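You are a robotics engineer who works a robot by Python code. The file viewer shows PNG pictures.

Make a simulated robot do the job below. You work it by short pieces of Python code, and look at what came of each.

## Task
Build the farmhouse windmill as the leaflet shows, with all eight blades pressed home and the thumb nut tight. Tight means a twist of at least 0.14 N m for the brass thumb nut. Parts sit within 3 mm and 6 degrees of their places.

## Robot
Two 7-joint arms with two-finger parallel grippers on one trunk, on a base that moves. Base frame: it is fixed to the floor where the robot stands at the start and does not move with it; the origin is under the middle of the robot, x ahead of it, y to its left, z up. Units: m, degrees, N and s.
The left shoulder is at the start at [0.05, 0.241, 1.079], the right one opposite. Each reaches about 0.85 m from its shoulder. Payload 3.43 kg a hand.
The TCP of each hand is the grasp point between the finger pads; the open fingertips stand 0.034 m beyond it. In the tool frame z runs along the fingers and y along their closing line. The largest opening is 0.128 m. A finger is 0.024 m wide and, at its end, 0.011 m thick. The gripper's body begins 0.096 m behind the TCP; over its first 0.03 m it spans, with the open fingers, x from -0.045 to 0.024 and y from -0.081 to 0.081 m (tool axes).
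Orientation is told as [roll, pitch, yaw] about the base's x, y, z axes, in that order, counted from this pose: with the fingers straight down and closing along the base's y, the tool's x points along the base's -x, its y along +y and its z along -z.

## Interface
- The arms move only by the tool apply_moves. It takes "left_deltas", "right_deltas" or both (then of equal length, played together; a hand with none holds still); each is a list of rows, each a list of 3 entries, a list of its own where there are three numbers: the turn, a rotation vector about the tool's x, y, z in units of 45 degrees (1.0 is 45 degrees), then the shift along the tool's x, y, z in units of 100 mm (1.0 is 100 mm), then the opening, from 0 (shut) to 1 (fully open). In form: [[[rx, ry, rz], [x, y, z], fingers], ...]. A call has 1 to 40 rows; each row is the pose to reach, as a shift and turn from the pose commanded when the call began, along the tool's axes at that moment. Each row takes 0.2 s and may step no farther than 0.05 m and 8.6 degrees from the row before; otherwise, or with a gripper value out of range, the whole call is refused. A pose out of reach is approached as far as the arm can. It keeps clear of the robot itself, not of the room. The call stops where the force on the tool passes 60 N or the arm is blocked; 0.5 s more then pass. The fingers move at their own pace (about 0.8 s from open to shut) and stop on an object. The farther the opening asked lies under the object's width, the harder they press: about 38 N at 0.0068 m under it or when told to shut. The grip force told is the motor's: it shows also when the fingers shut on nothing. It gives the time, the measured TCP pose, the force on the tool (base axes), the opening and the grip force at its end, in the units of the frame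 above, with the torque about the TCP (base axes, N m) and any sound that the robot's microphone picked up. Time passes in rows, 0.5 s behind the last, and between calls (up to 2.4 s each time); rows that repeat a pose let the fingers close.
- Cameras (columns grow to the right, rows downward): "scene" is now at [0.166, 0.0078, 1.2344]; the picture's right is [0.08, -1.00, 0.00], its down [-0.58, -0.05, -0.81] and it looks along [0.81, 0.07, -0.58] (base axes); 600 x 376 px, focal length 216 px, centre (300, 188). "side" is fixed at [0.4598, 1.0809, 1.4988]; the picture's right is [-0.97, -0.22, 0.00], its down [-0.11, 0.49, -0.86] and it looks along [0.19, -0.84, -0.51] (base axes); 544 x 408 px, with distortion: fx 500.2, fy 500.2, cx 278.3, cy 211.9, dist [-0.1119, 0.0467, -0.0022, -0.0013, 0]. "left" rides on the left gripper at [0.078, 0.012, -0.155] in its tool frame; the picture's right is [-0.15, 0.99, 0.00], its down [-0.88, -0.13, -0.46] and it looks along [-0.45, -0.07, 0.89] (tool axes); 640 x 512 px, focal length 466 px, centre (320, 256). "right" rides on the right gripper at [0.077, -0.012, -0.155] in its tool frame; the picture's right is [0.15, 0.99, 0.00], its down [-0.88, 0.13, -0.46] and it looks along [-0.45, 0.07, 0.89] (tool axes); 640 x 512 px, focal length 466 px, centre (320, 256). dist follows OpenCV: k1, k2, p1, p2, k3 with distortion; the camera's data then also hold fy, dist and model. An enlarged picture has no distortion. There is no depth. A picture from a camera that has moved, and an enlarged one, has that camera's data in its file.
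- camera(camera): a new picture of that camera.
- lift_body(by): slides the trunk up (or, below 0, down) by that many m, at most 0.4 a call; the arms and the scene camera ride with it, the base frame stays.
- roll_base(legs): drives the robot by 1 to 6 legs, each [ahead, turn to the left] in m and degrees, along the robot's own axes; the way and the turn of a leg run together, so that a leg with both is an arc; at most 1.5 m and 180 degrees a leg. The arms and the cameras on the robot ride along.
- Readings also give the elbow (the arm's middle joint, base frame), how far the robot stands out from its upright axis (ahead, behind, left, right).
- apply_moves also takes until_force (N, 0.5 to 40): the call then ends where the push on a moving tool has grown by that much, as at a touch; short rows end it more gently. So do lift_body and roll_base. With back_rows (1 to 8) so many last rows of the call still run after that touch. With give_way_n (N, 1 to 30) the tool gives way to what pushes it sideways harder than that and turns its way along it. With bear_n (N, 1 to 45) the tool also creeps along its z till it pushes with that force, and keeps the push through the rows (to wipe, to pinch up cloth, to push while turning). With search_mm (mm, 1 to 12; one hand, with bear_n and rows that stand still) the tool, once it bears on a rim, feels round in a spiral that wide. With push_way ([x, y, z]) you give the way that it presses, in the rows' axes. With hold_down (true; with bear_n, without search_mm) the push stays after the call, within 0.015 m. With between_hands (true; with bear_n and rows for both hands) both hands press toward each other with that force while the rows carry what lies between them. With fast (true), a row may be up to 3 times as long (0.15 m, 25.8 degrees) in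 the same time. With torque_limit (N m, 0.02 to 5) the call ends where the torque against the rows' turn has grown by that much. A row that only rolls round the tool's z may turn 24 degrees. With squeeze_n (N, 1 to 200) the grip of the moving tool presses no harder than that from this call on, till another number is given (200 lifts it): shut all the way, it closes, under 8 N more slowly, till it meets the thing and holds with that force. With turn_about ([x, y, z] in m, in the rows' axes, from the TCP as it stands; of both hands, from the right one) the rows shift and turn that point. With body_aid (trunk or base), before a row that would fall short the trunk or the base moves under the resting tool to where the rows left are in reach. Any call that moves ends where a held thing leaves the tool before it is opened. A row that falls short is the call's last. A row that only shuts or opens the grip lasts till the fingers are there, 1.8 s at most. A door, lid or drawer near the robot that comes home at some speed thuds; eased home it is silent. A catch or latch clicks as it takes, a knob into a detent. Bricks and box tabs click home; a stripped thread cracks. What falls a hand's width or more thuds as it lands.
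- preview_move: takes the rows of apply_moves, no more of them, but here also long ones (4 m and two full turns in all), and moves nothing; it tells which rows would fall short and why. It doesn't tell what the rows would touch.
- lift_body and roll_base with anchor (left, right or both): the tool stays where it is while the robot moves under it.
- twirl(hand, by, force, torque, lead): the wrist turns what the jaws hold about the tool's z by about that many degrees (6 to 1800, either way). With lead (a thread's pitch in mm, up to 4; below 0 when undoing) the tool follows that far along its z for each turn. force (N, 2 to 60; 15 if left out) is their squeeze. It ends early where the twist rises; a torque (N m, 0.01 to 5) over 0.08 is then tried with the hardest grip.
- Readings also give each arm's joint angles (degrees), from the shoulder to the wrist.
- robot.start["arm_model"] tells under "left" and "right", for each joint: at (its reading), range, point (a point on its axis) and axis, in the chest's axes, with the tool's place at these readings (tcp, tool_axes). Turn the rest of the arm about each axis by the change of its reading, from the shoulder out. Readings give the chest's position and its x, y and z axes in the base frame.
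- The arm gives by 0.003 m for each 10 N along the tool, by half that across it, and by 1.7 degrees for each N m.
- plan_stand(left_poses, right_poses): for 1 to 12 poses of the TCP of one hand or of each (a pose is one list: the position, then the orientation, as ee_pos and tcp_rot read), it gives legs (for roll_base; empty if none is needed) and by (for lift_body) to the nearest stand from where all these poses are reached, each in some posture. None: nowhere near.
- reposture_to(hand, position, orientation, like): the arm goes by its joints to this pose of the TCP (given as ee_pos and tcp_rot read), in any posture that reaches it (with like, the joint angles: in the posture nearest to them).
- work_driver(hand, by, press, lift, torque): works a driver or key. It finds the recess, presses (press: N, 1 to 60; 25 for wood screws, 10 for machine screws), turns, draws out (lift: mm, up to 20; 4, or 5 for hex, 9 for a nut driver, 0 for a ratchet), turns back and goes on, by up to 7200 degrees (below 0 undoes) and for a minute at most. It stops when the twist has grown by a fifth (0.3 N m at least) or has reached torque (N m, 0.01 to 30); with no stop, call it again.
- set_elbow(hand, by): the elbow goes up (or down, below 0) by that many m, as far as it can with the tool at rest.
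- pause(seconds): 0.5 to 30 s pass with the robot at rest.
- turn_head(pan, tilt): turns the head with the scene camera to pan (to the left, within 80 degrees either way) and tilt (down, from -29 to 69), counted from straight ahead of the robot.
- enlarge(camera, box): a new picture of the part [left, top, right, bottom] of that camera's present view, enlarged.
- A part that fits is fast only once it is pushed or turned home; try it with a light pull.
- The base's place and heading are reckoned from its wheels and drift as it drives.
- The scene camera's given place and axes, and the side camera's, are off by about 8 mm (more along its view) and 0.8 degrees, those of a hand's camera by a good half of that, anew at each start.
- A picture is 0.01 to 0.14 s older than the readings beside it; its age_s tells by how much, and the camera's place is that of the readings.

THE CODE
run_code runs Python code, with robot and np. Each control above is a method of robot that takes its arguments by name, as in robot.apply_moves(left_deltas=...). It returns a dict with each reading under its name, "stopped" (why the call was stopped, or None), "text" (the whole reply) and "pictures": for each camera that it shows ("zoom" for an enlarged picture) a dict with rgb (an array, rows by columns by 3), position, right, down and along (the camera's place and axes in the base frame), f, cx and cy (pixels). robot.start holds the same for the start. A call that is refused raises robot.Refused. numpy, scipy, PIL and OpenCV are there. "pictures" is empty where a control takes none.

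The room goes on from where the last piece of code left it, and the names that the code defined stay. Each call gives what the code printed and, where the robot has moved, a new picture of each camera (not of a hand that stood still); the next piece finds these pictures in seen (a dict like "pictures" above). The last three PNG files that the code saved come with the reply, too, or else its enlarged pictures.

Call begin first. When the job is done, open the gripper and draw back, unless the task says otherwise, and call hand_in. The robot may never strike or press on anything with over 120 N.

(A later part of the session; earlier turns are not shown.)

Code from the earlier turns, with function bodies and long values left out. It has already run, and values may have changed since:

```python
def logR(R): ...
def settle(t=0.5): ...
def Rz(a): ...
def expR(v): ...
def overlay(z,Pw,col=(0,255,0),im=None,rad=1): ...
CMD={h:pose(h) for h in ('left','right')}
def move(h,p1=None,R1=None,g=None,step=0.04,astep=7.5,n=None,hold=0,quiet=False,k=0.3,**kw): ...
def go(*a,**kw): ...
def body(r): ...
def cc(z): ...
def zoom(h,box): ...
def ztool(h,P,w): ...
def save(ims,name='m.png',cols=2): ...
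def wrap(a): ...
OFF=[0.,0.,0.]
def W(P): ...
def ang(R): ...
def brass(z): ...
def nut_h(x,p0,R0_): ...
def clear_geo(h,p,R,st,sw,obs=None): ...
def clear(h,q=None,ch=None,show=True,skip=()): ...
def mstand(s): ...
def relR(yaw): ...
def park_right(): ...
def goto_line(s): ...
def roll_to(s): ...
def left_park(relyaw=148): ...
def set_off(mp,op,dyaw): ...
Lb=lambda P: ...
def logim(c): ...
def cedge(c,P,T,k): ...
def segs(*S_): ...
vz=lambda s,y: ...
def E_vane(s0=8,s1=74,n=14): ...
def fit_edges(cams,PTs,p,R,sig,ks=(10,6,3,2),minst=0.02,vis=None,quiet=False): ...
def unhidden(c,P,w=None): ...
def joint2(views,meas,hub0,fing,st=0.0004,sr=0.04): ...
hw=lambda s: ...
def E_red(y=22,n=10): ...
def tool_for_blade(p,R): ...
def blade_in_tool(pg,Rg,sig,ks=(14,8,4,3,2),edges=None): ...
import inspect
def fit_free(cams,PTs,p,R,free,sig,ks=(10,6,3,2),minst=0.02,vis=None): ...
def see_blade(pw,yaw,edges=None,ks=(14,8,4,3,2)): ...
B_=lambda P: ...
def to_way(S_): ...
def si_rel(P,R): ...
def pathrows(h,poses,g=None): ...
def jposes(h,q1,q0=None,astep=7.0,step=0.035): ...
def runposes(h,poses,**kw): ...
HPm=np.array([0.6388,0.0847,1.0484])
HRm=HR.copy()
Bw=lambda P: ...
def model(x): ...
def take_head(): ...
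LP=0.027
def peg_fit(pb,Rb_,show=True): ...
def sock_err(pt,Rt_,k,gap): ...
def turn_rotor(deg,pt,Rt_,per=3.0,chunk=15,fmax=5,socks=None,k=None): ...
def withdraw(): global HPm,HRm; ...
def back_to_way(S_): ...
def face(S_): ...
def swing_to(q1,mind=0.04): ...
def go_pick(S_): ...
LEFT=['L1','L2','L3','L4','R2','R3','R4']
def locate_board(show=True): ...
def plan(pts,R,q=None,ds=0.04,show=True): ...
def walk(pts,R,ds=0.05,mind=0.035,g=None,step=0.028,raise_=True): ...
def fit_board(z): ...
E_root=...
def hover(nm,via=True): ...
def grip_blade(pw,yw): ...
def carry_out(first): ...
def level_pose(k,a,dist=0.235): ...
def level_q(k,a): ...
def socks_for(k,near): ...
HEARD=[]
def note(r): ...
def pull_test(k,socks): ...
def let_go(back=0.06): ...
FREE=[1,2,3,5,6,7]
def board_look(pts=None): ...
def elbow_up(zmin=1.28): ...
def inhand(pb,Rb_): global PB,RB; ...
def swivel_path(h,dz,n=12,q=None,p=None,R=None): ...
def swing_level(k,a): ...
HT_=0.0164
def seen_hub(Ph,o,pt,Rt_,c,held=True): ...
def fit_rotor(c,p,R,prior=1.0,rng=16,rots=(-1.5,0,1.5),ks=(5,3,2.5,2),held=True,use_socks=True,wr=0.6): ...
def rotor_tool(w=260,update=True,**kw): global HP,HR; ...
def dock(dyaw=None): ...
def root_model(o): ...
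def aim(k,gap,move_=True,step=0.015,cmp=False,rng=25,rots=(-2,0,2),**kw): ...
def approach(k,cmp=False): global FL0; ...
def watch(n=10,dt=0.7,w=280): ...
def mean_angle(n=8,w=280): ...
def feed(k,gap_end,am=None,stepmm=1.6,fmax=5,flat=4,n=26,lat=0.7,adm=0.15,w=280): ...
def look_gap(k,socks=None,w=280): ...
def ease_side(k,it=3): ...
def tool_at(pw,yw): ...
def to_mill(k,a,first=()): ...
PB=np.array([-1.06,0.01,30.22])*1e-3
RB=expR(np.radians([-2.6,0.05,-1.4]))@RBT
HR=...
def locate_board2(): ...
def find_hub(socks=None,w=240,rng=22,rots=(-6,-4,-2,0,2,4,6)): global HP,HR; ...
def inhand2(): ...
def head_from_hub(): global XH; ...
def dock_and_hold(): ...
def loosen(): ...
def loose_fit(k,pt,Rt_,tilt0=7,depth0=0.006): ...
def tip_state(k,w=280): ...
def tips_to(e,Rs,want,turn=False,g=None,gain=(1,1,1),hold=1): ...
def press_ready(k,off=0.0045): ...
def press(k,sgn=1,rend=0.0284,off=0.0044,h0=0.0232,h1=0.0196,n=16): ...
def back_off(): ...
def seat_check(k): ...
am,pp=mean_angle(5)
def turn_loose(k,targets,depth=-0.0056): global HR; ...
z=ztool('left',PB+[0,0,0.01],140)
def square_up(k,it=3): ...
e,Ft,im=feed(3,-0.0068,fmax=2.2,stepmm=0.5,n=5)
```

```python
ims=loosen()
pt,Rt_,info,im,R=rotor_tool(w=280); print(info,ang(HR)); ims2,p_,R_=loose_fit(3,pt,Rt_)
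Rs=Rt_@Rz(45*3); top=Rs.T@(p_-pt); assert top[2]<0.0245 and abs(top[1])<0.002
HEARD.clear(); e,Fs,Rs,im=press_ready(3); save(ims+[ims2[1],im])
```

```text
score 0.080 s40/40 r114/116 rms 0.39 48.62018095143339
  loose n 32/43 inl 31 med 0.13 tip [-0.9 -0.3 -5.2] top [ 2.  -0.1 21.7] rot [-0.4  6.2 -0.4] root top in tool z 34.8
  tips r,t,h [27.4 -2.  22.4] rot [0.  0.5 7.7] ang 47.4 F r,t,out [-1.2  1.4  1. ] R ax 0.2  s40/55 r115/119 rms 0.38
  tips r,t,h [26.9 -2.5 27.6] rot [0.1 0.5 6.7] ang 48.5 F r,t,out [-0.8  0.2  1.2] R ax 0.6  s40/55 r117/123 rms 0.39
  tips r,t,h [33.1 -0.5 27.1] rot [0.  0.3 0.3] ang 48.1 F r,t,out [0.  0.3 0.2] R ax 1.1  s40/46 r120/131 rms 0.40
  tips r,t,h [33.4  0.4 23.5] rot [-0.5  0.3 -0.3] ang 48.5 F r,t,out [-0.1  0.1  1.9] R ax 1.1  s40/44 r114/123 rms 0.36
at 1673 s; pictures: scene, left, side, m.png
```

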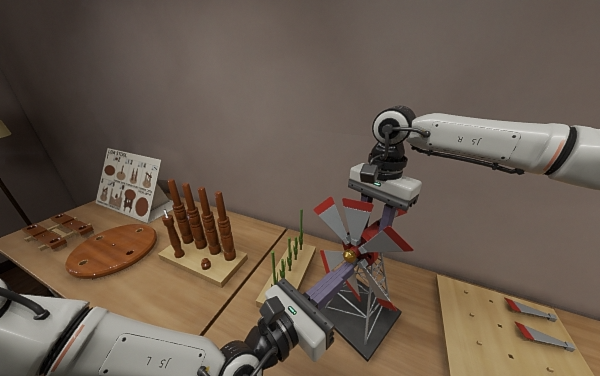

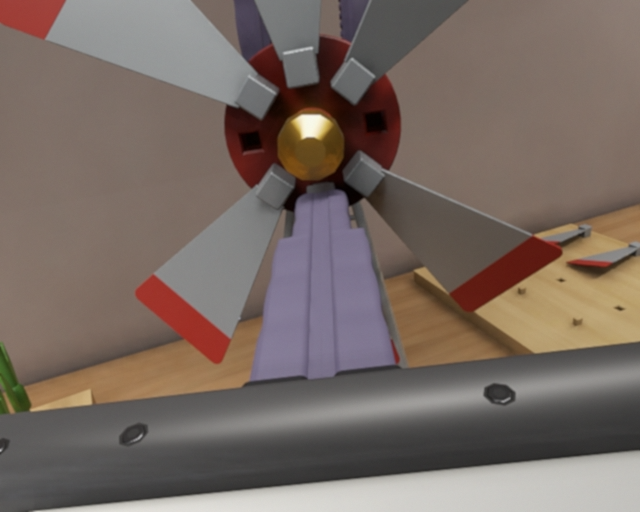

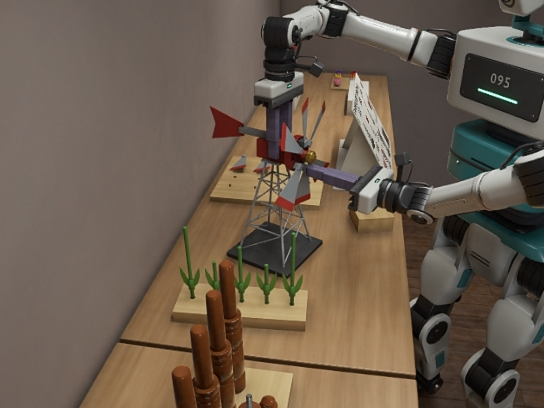

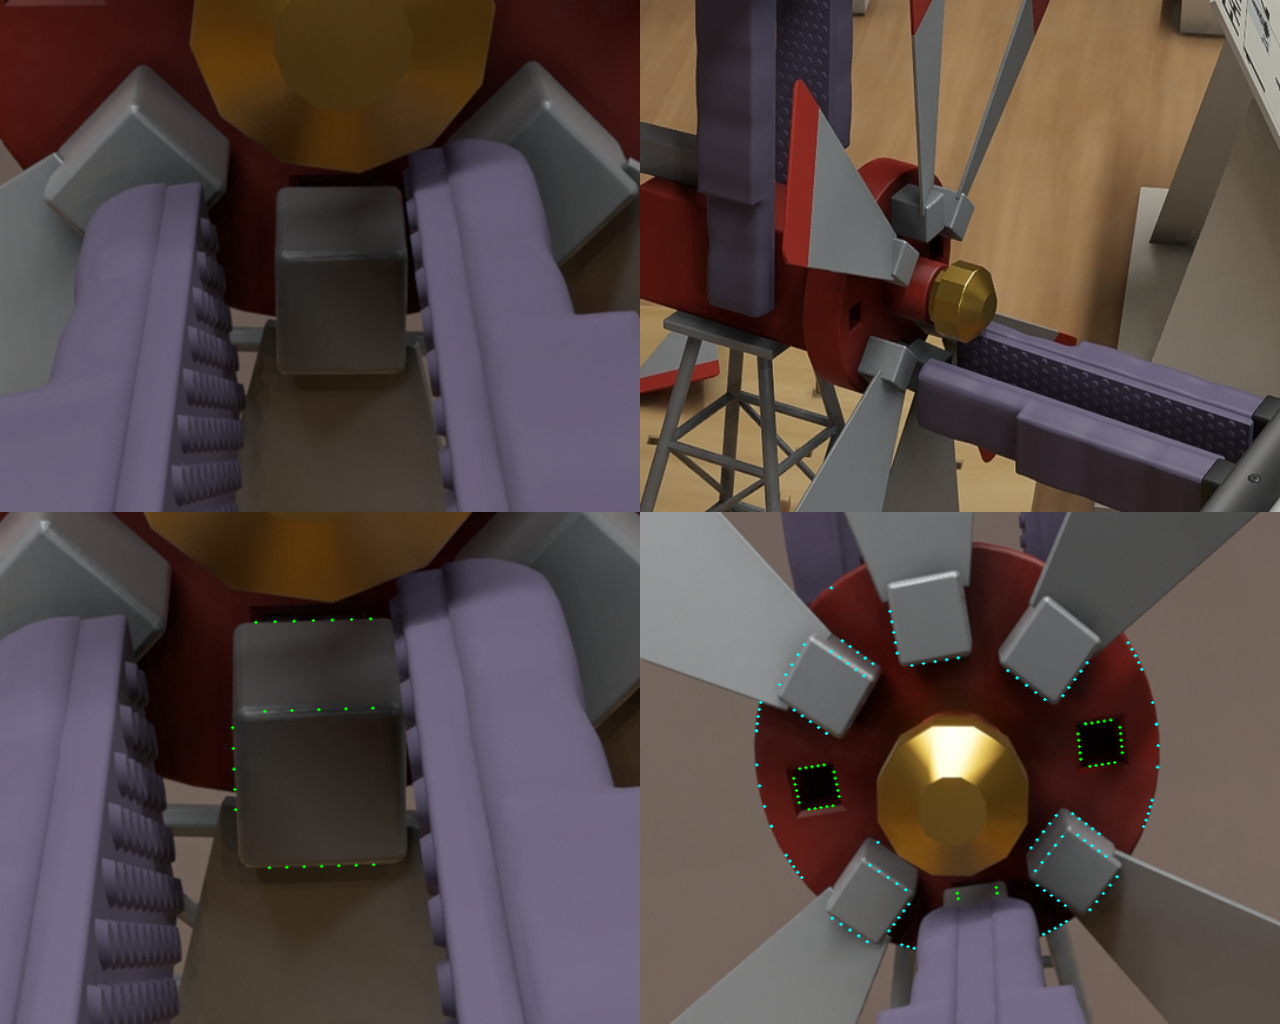

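```python
e,Fs,Rs=press(3,off=0.004)
if HEARD: back_off(); FREE.remove(3); seat_check(3)
```

```text
tips r,t,h [33.4  0.5 23.6] rot [-0.5  0.3 -0.1] ang 48.3 F r,t,out [-1.1  1.4  1.3] R ax 0.6  s40/45 r115/124 rms 0.36
  tips r,t,h [31.8 -0.7 22.5] rot [-0.6  0.3 -0.6] ang 48.7 F r,t,out [-0.   0.3  1.6] R ax 1.9  s40/42 r115/122 rms 0.35
  tips r,t,h [30.3  0.6 22.2] rot [-0.4  0.2 -0.4] ang 48.5 F r,t,out [0.1 0.8 0.2] R ax 1.7  s40/40 r117/129 rms 0.40
  tips r,t,h [29.9  0.8 21.2] rot [-0.3  0.2 -0.9] ang 49.1 F r,t,out [-0.1  1.   1.1] R ax 1.8  s40/40 r120/131 rms 0.40
  tips r,t,h [28.9  0.5 19.9] rot [-0.4  0.1  0.7] ang 47.5 F r,t,out [0.7 0.6 0.3] R ax 2.0  s40/40 r118/129 rms 0.39
  tips r,t,h [28.4  0.5 19.6] rot [-0.4  0.2  1. ] ang 47.1 F r,t,out [-0.5  0.6  0.5] R ax 1.0  s40/40 r129/141 rms 0.38
  tips r,t,h [28.7  0.5 18.4] rot [-0.5  0.1  1.5] ang 46.7 F r,t,out [-1.3  0.7  1.5] R ax 1.4  s40/40 r130/141 rms 0.37
  tips r,t,h [28.1  0.4 16.9] rot [-0.5  0.1  1.8] ang 46.4 F r,t,out [-0.4  0.9  1.5] R ax 1.6  s40/40 r127/140 rms 0.38
  | heard: snap
  tips r,t,h [27.6  0.6 16.6] rot [-0.4 -0.3  2.8] ang 45.3 F r,t,out [-2.6  0.6  3.2] R ax 1.1  s40/40 r129/140 rms 0.39
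  tips r,t,h [27.6  0.6 16.5] rot [-0.4 -0.7  2.8] ang 45.4 F r,t,out [-0.9  1.1  4.9] R ax 2.5  s40/40 r129/139 rms 0.39
  tips r,t,h [27.6  0.6 16.5] rot [-0.4 -0.9  2.8] ang 45.4 F r,t,out [-0.7  1.   8.2] R ax 3.0  s40/40 r131/139 rms 0.41
['heard: snap']
   score 0.070 s40/40 r136/151 rms 0.40 [-64.6  -0.6 -18.3] ang 48.7
   blade 3 n 78/84 inl 76 med 0.23 offset [-0.5  0.3  0.9] rot [-1.1 -0.3 -0.1]
at 1689 s; pictures: scene, left, side, m.png
```

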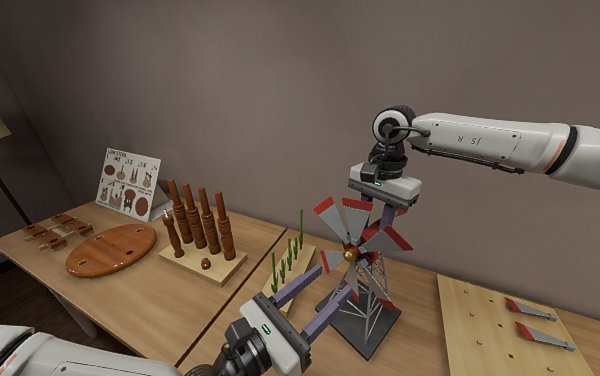

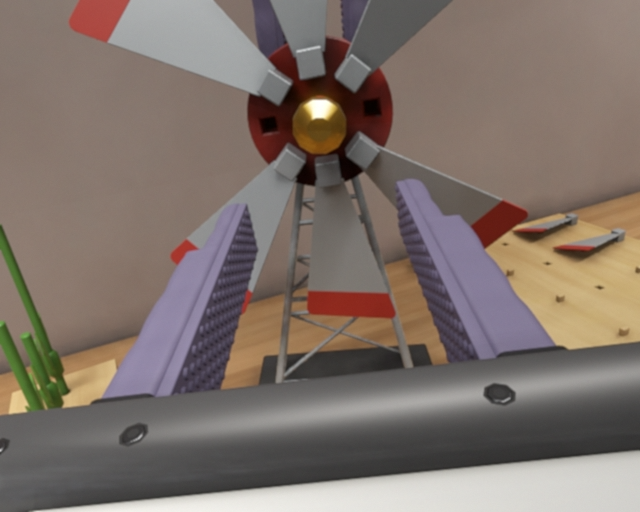

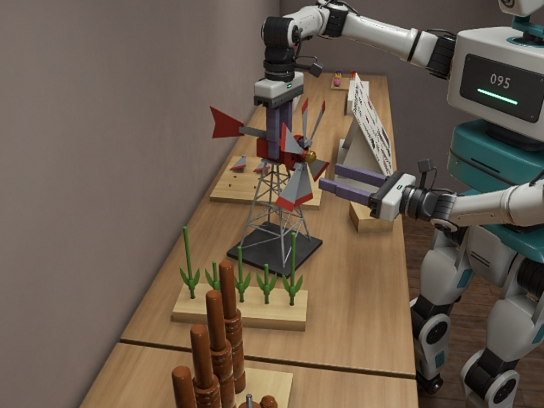

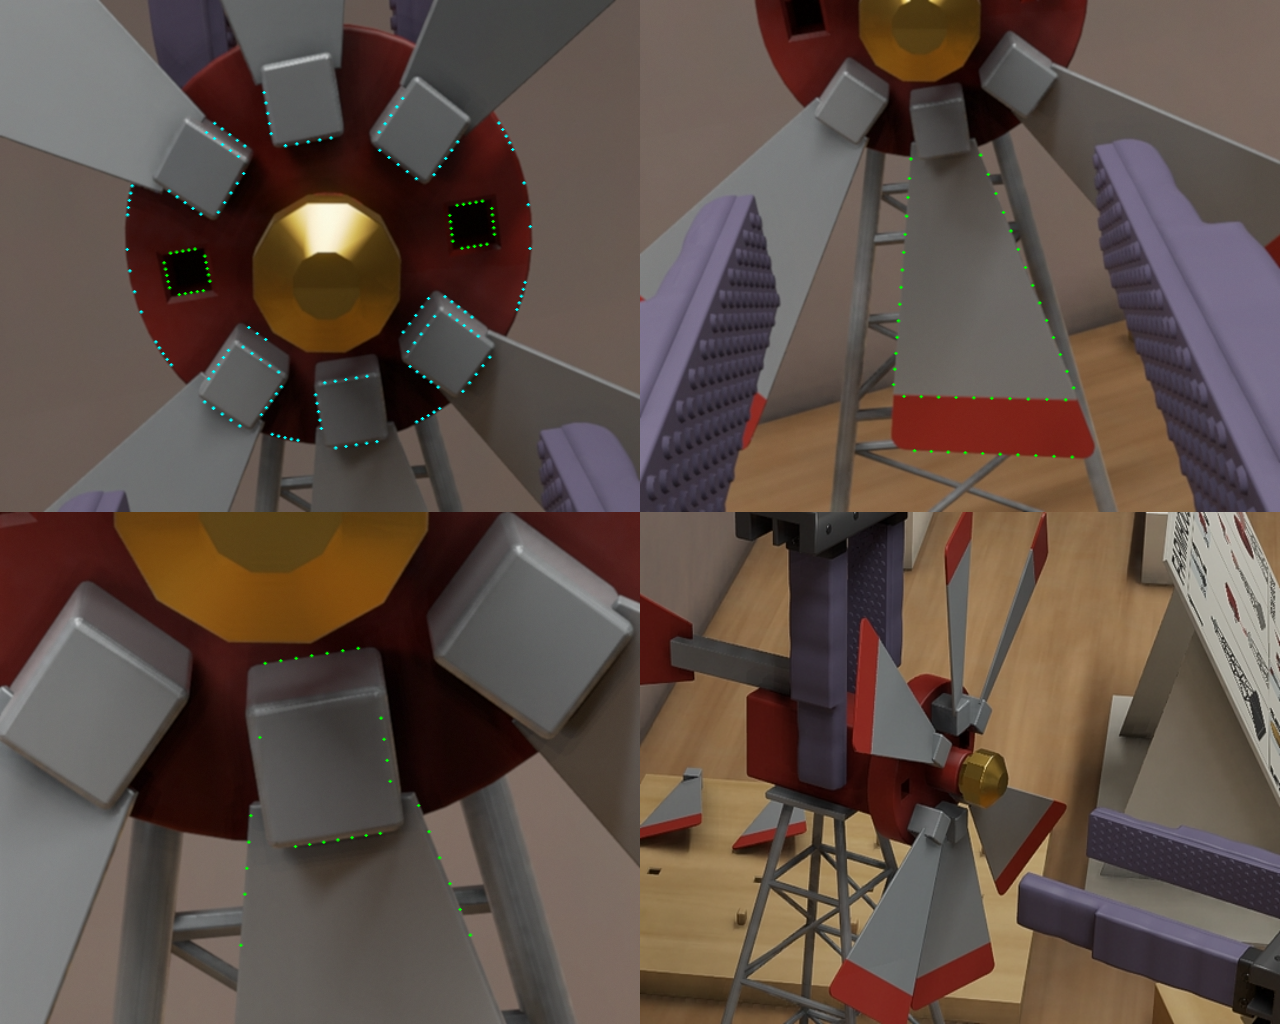

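```python
move('left',g=0.17,hold=2,k=0,quiet=True)
am,pp=mean_angle(6,w=230); HR=HR@Rz(wrap(am-ang(HR)))
withdraw(); OFF_SI=list(OFF); print(HPm,np.round(OFF_SI,4)); A7=am
go_pick([0.175,-0.37,-55])
OFF[1]-=0.009; OFF[2]-=0.6
im=board_look([W([0.68,-0.56,1.13]),W([0.75,-0.49,1.03]),W([0.82,-0.43,0.98])])
pw,yw,ims=hover('R3',via=False); save([im]+ims)
```

```text
angles [49.3 48.9 48.3 49.2 49.2 48.4]
[0.6361 0.085  1.047 ] [-0.0022  0.0121  0.7623]
  back -0.133 in 0.255
base [0.0236, -0.1587, 43.1] chest [0.0254, -0.1601, 1.21] travel [-0.381, 0.02] stopped None
  swing clearance 0.11
  q [ 145.   46. -124.  113.  -54.   86.   34.] elbow [-0.1438, 0.3028, 1.3911] w 0.0215
base [0.0292, -0.1542, -55.6] chest [0.0257, -0.1598, 1.2096] travel [-0.381, 0.02] stopped None
base [0.0228, -0.1578, -53.9] chest [0.0257, -0.1598, 1.2096] travel [-0.381, 0.02] stopped None
base [0.1772, -0.3664, -54.1] chest [0.1743, -0.3643, 1.2094] travel [-0.381, 0.02] stopped None
[  0.1743  -0.3643 -53.9575] [  0.1751  -0.3648 -54.2377]
  clear {}
  at [ 0.679 -0.557  1.13 ] [ 136.   50. -124.   97.  -62.   91.   17.] elbow [ 0.68 -0.26  1.35] clear 0.164
  at [ 0.749 -0.487  1.03 ] [ 126.   67. -124.  101.  -77.   87.    8.] elbow [ 0.69 -0.19  1.28] clear 0.137
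  at [ 0.818 -0.427  0.98 ] [ 120.   76. -124.   92.  -83.   85.   -7.] elbow [ 0.69 -0.16  1.24] clear 0.114
   R3 [1.  1.4] [25. 53.] True
   R4 [-18.9   5.3] [17. 11.] False
  OFF [0.0008 0.0225 2.3623]
  OFF [0.0015 0.0229 2.2098]
  board n 40/56 inl 40 med 0.23
  OFF [0.0016 0.023  2.1811]
  board n 40/56 inl 40 med 0.23
  at [ 0.847 -0.399  0.874] [ 103.   76. -123.   85.  -85.   70.  -14.] elbow [ 0.69 -0.16  1.21] clear 0.085
  clear {'leaflet': (0.119, 'upper'), 'wall': (0.084, 'body')}
   n 75/84 inl 71 med 0.37 root in tool [ 0.6 -0.2 51.3] rot [ 0.  -0.  -0.3] world [ 0.8466 -0.3989  0.794 ] 95.4
at 1735 s; pictures: scene, right, left, side, m.png
```

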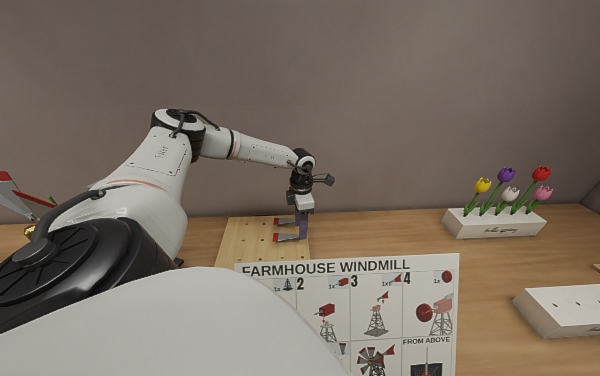

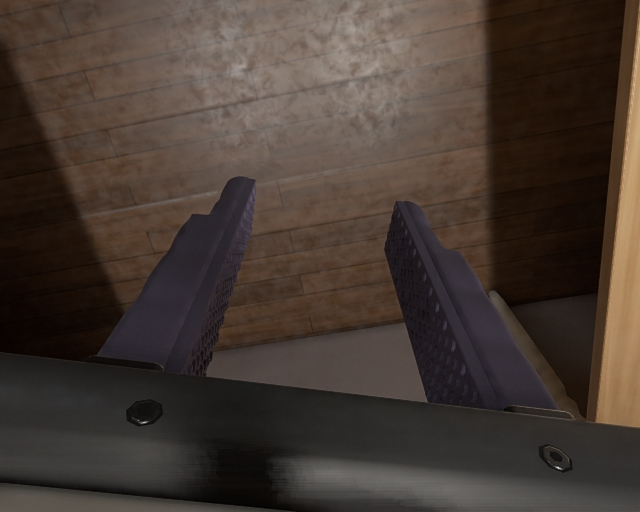

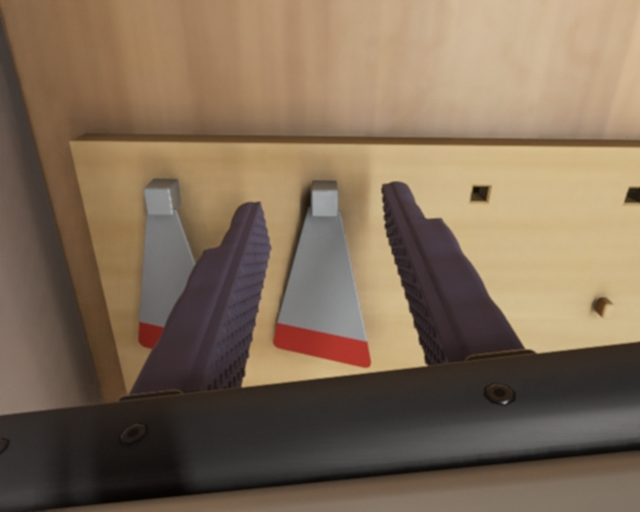

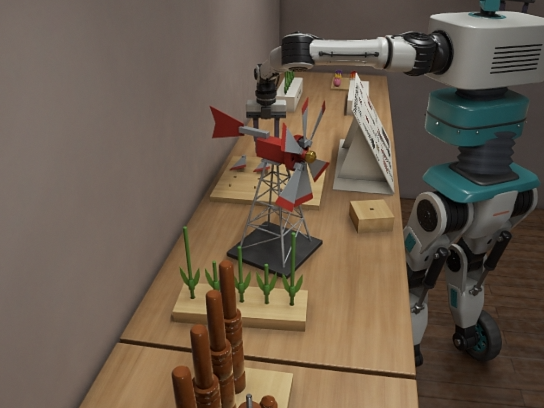

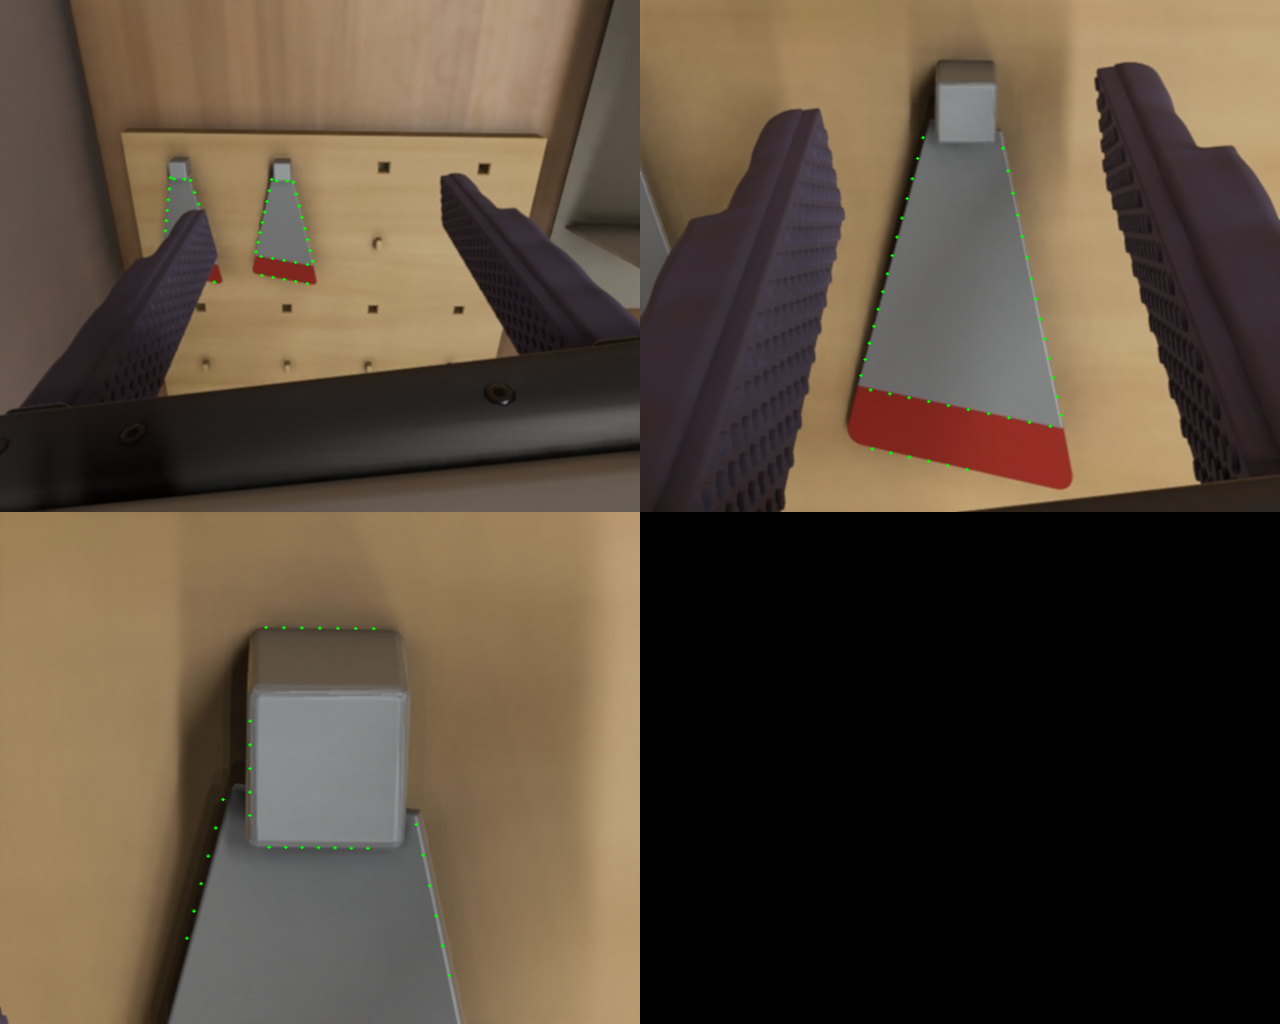

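```python
E_root_old=E_root
E_root=E_root_old[:2]+[((-4.5,6.4,-0.8),(2.5,6.4,-0.8),7),((-4.5,-6.4,-0.8),(2.5,-6.4,-0.8),7)]
src=inspect.getsource(see_blade).replace("*E_vane(5,18,6))]","E_vane(5,18,6)[0])]").replace("[segs(*E_vane(),*E_red())","[segs(E_vane()[0],E_vane(45,74,7)[1],*E_red())"); exec(src)
pw,yw,ims=see_blade(pw,94.8,E_root,ks=(14,8,4,3,2))
pb,Rb_,ims2=grip_blade(pw,yw); RB0=Rb_.copy(); ims3=inhand(pb,Rb_); save(ims2+ims3); LEFT.remove('R3')
```

```text
n 71/75 inl 67 med 0.25 root in tool [ 0.5  0.3 51.3] rot [ 0.  -0.   0.2] world [ 0.8461 -0.399   0.794 ] 94.9
  servo err mm [-0.8  0.9  1.6] deg [-0.05 -0.33 -0.19]
   n 51/75 inl 50 med 0.28 root in tool [-0.7 -0.7 32. ] rot [-0.3 -0.1 -0.1] world [ 0.8463 -0.3983  0.794 ] 94.9
  servo err mm [-0.1 -1.1  0.4] deg [-0.03  0.08 -0.24]
   n 50/75 inl 50 med 0.38 root in tool [-1.5 -0.1 30.8] rot [ 0.1 -0.   0.3] world [ 0.8461 -0.3989  0.794 ] 94.3
  before closing F [-0.8  0.  -0.6]
  width 0.0135 F [-0.8  0.   0.1]
  pull [np.float64(-0.3), np.float64(1.7), np.float64(1.0), np.float64(-0.5), np.float64(0.3), np.float64(1.2)]
  in hand n 46/57 inl 44 med 0.27 [-1.85 -0.05 30.83] rot [-0.3  0.3 -0. ] tip [-1.71  0.08 57.83] w 0.0135
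at 1753 s; pictures: scene, left, side, m.png
```

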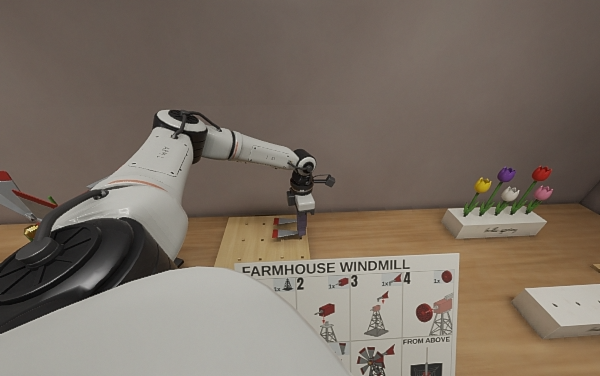

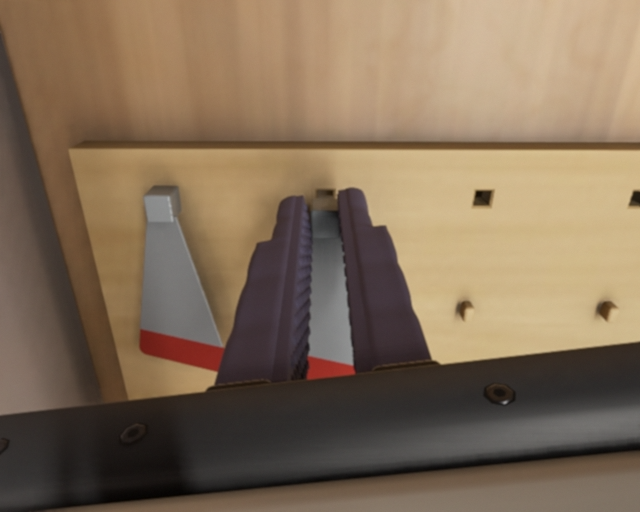

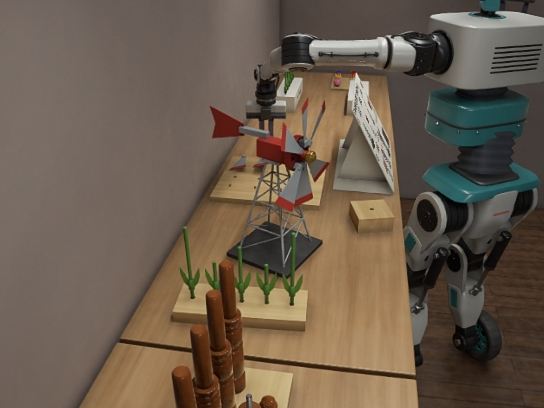

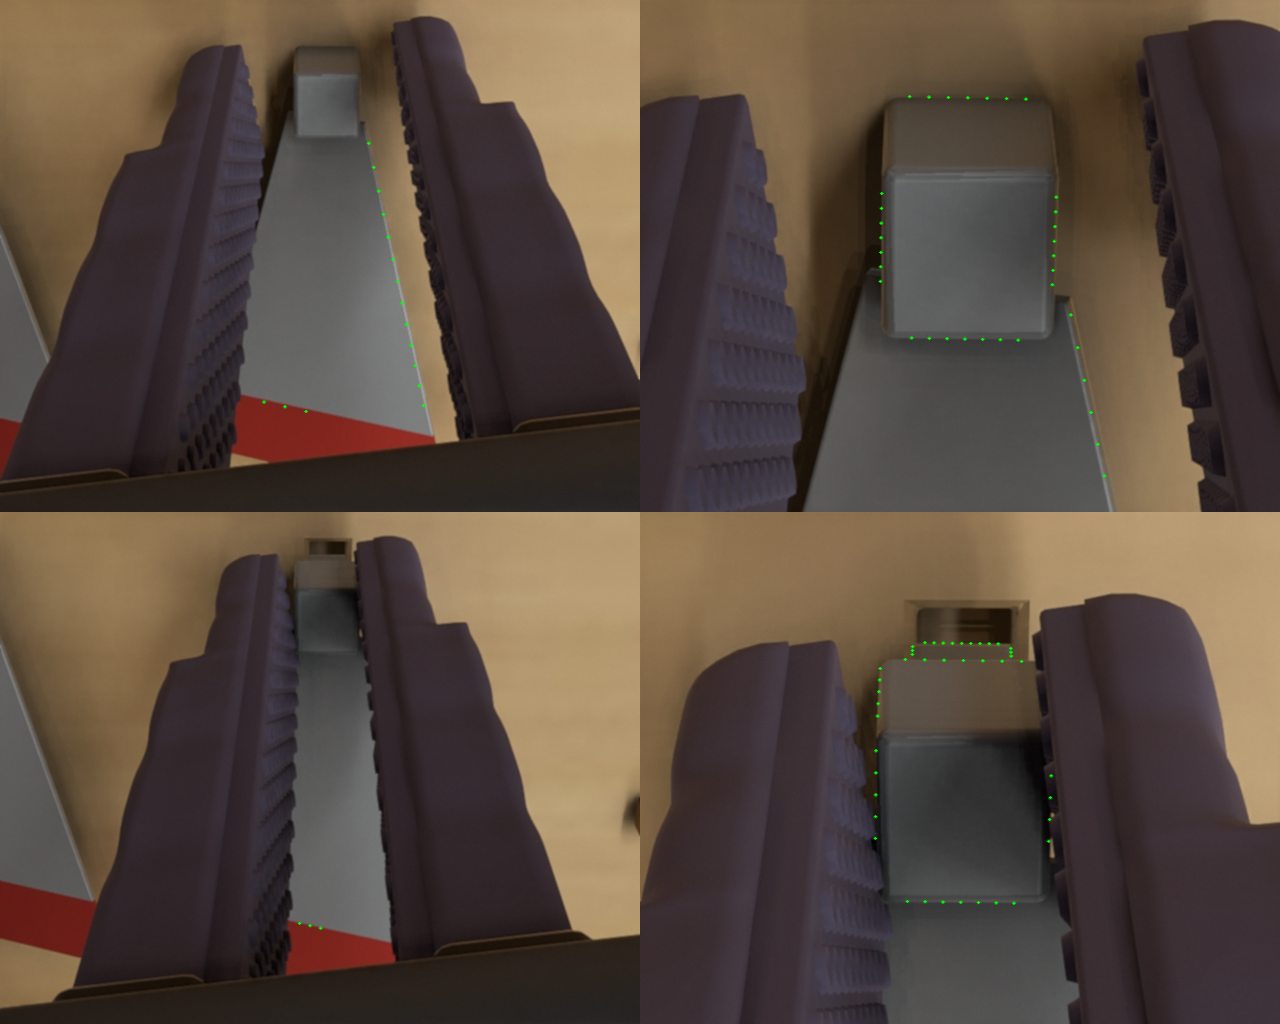

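```python
p0,Rt=CMD['left']; go('left',p0+[0,0,0.04],Rt,step=0.015); walk([W([0.79,-0.45,0.95])],Rt); settle(2.0)
T0=PB+RB@[0,0,-LP]; inhand2(); assert np.linalg.norm(PB+RB@[0,0,-LP]-T0)<0.0005
dy=to_mill(5,A7)
```

```text
at [ 0.801 -0.423  0.95 ] [ 109.   79. -115.   97.  -87.   83.   -5.] elbow [ 0.69 -0.15  1.22] clear 0.131
  in hand n 45/57 inl 43 med 0.45 [-1.84  0.   30.83] rot [-0.1  0.1  0.1] tip [-1.81  0.07 57.83] w 0.0135
  at [ 0.753 -0.475  1.04 ] [ 117.   71. -111.  101.  -80.   94.    6.] elbow [ 0.69 -0.18  1.25] clear 0.138
  at [ 0.696 -0.548  1.135] [ 124.   55. -105.   95.  -70.  101.   17.] elbow [ 0.69 -0.25  1.3 ] clear 0.151
  clear {}
  back -0.252 in 0.13
base [0.0238, -0.1576, -54.0] chest [0.0227, -0.1557, 1.2049] travel [-0.376, 0.025] stopped None
base [0.0234, -0.1592, 39.8] chest [0.023, -0.1561, 1.2049] travel [-0.376, 0.025] stopped None
  elbow [-0.1171, 0.3183, 1.3816] [143.9, 46.3, -120.4, 110.6, -53.5, 90.0, 32.9]
  clear {}
  level q [  73.   38. -109.  131.  -45.  -40.   33.] blade tip robot x min 0.269 y min -0.155 z 0.99 1.1
  swing clearance 0.163
  q [ 104.   42. -113.  122.  -52.   19.   35.] elbow [-0.0318, 0.3608, 1.2552] w 0.0134
  level q [  73.   38. -109.  131.  -45.  -40.   33.] blade tip robot x min 0.268 y min -0.155 z 1.0 1.06
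  swing clearance 0.111
  q [  74.   37. -111.  131.  -46.  -41.   35.] elbow [-0.0134, 0.3502, 1.1291] w 0.0131
Traceback (most recent call last):
  File "code191", line 3, in <module>
    dy=to_mill(5,A7)
  File "code170", line 8, in find_hub
    uv=min(ce,key=lambda a:np.linalg.norm(a-uv0)); dep=(Pn-np.array(c['position']))@c['along']; d=uv-uv0; assert np.linalg.norm(d)<150
ValueError: min() iterable argument is empty
at 1782 s; pictures: scene, right, left, side, 2705_zoom.png, 2706_zoom.png, 2726_zoom.png
```

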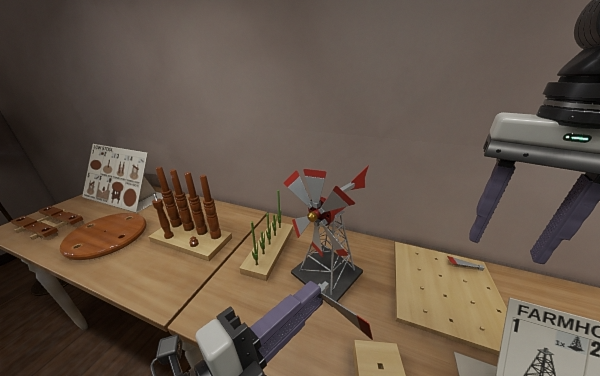

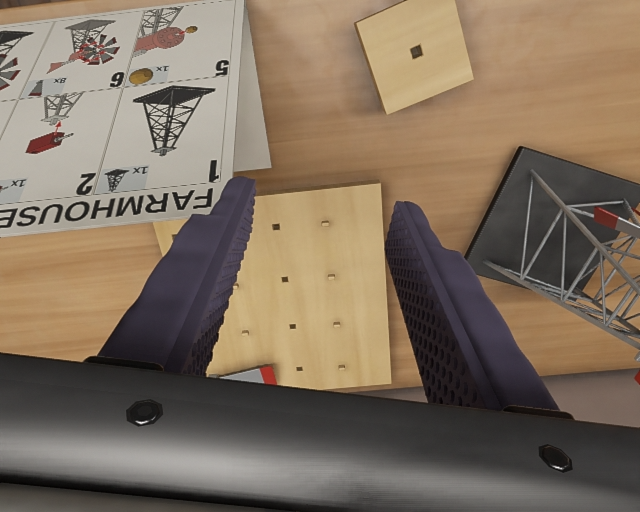

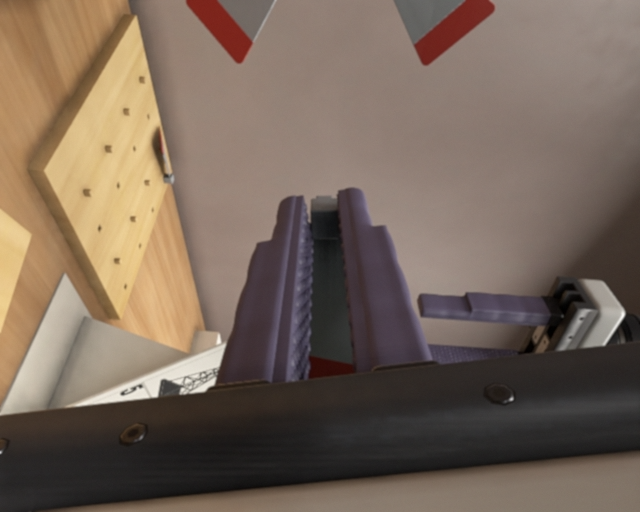

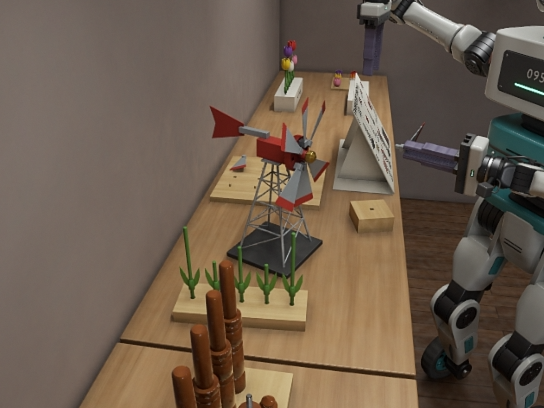

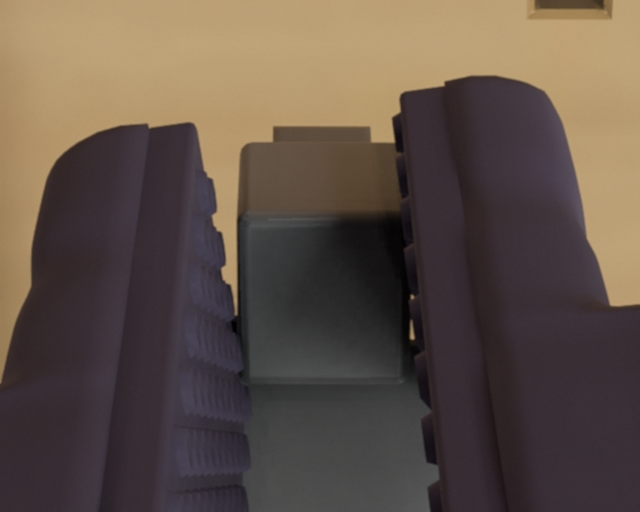

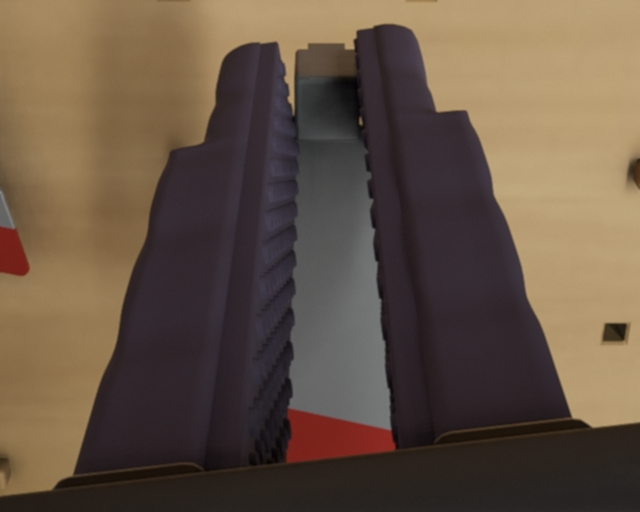

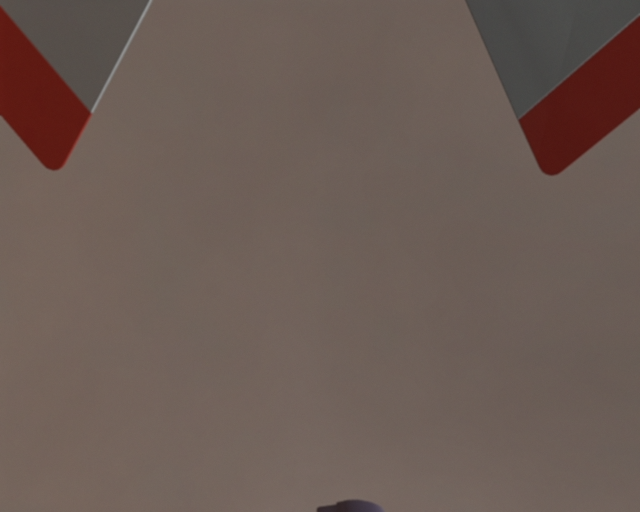

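```python
HP=W(HPm); HR=Rz(OFF[2])@HRm
z=zoom('left',[0,0,640,512]); c=cc(z); im=z['rgb'].copy()
for k in range(8):
    if k in FREE: continue
    P,T=segs(*E_vane(),*E_red()); Rs=HR@Rz(45*k); overlay(c,P@Rs.T+HP+Rs@[0.029,0,HT_],im=im)
ims=inhand2(); save([im,ims[1]])
body(robot.lift_body(by=0.016))
```

```text
in hand n 42/57 inl 41 med 0.33 [-1.77  0.01 30.83] rot [ 0.2  0.3 -0.5] tip [-1.65 -0.08 57.83] w 0.0137
base [0.0234, -0.1592, 39.8] chest [0.0217, -0.157, 1.2184] travel [-0.392, 0.009] stopped None
at 1784 s; pictures: scene, right, left, side, m.png
```

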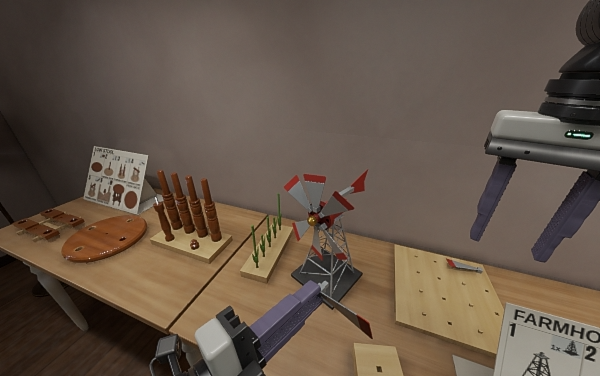

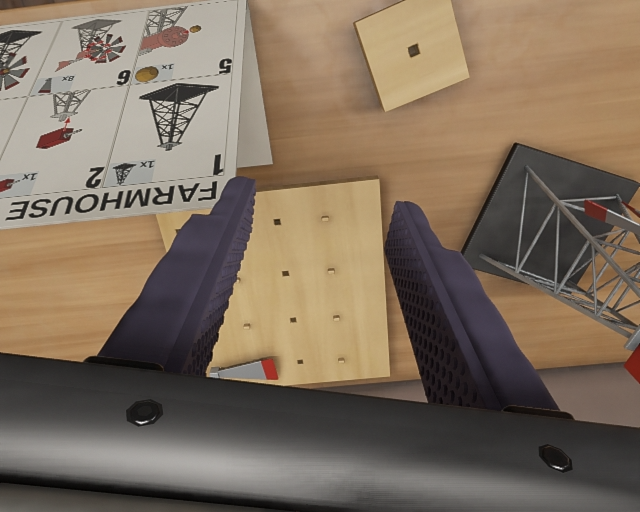

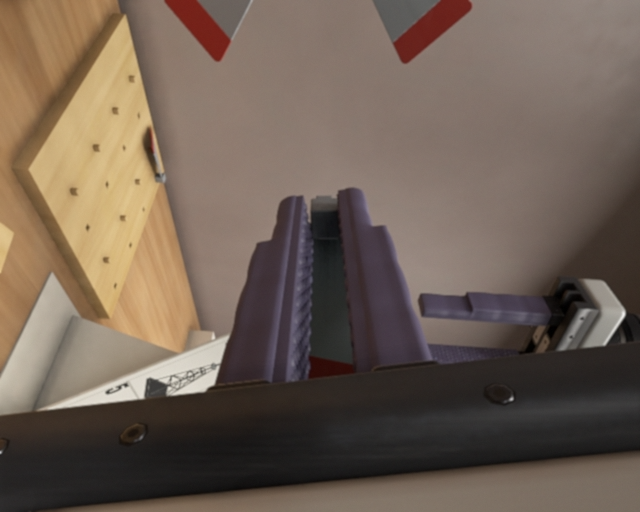

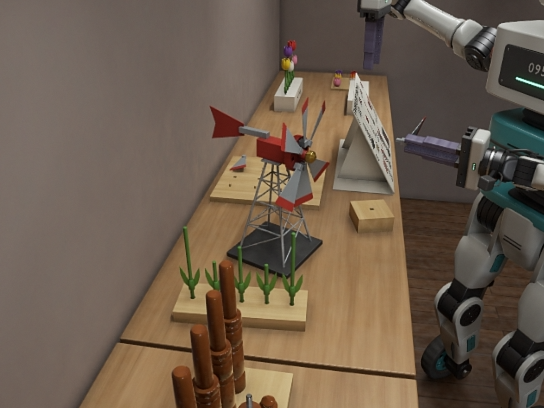

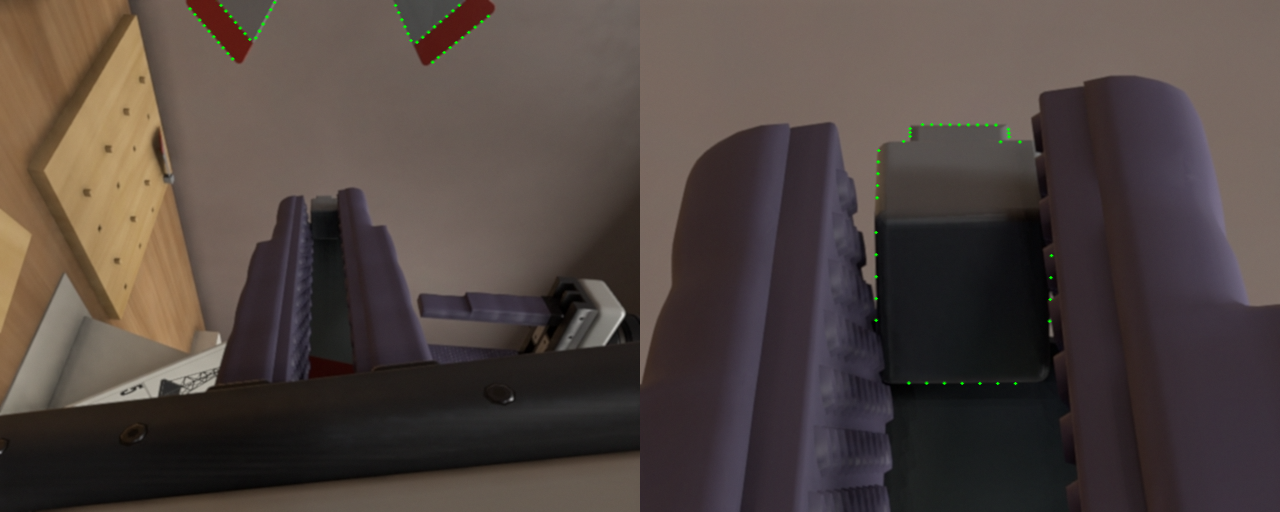

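```python
dock_and_hold(); approach(5)
```

```text
OFF [-0.003   0.0119  0.6   ]
base [0.0236, -0.1558, 42.1] chest [0.0217, -0.157, 1.2184] travel [-0.39, 0.011] stopped None
base [0.1187, -0.065, 42.2] chest [0.1211, -0.0669, 1.2187] travel [-0.39, 0.011] stopped None
[ 0.1211 -0.0669 42.3049] [ 0.1197 -0.0681 41.1   ]
  hub score 0.104 s40/40 r154/160 rms 0.34 shift [ 0.4  0.4 -0.1] rot [0.4 0.8 0.4] dyaw 0.7
  OFF [-0.0026  0.0123  0.6   ]
  head guess [  0.6914   0.0755   1.0642 -19.0942]
fit n=87 inl=85 med=0.06
head [  0.6907   0.0753   1.0643 -19.0034]
  servo err mm [ 0.8 -2.   0.2] deg [-0.01 -0.04  0.34]
  right width 0.0356
  right net force [0.1 0.9 3.2] M [-0.02, 0.03, -0.02]
  OFF [-0.003   0.0119  0.8966]
  head vs guess [-0.8 -0.2  0.1  0.1] [-63.8   0.5 -17.4]
  hub score 0.103 s40/40 r156/161 rms 0.36 ang 48.8 | peg radial,tang,gap [ -5.45  18.67 117.13] rot [-0.83  1.44  0.72]
  hub score 0.101 s40/40 r164/169 rms 0.34 ang 49.2 | peg radial,tang,gap [ 1.05 -1.43 57.93] rot [-0.37  0.36 -0.36]
  hub score 0.091 s35/35 r153/159 rms 0.34 ang 48.3 | peg radial,tang,gap [-1.01  1.95 29.16] rot [ 0.32 -0.1   0.9 ]
  hub score 0.099 s23/23 r154/159 rms 0.35 ang 48.0 | peg radial,tang,gap [ 0.01 -0.52 13.27] rot [ 0.12 -0.45  0.55]
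  hub score 0.098 s20/20 r146/158 rms 0.37 ang 48.3 | peg radial,tang,gap [0.03 0.09 3.78] rot [-0.13 -0.33 -0.49]
  F [0.4 0.9 1.6] [72.7, 17.5, -106.2, 108.7, -43.8, -37.6, 36.6]
at 1814 s; pictures: scene, right, left, side, h.png, m.png
```

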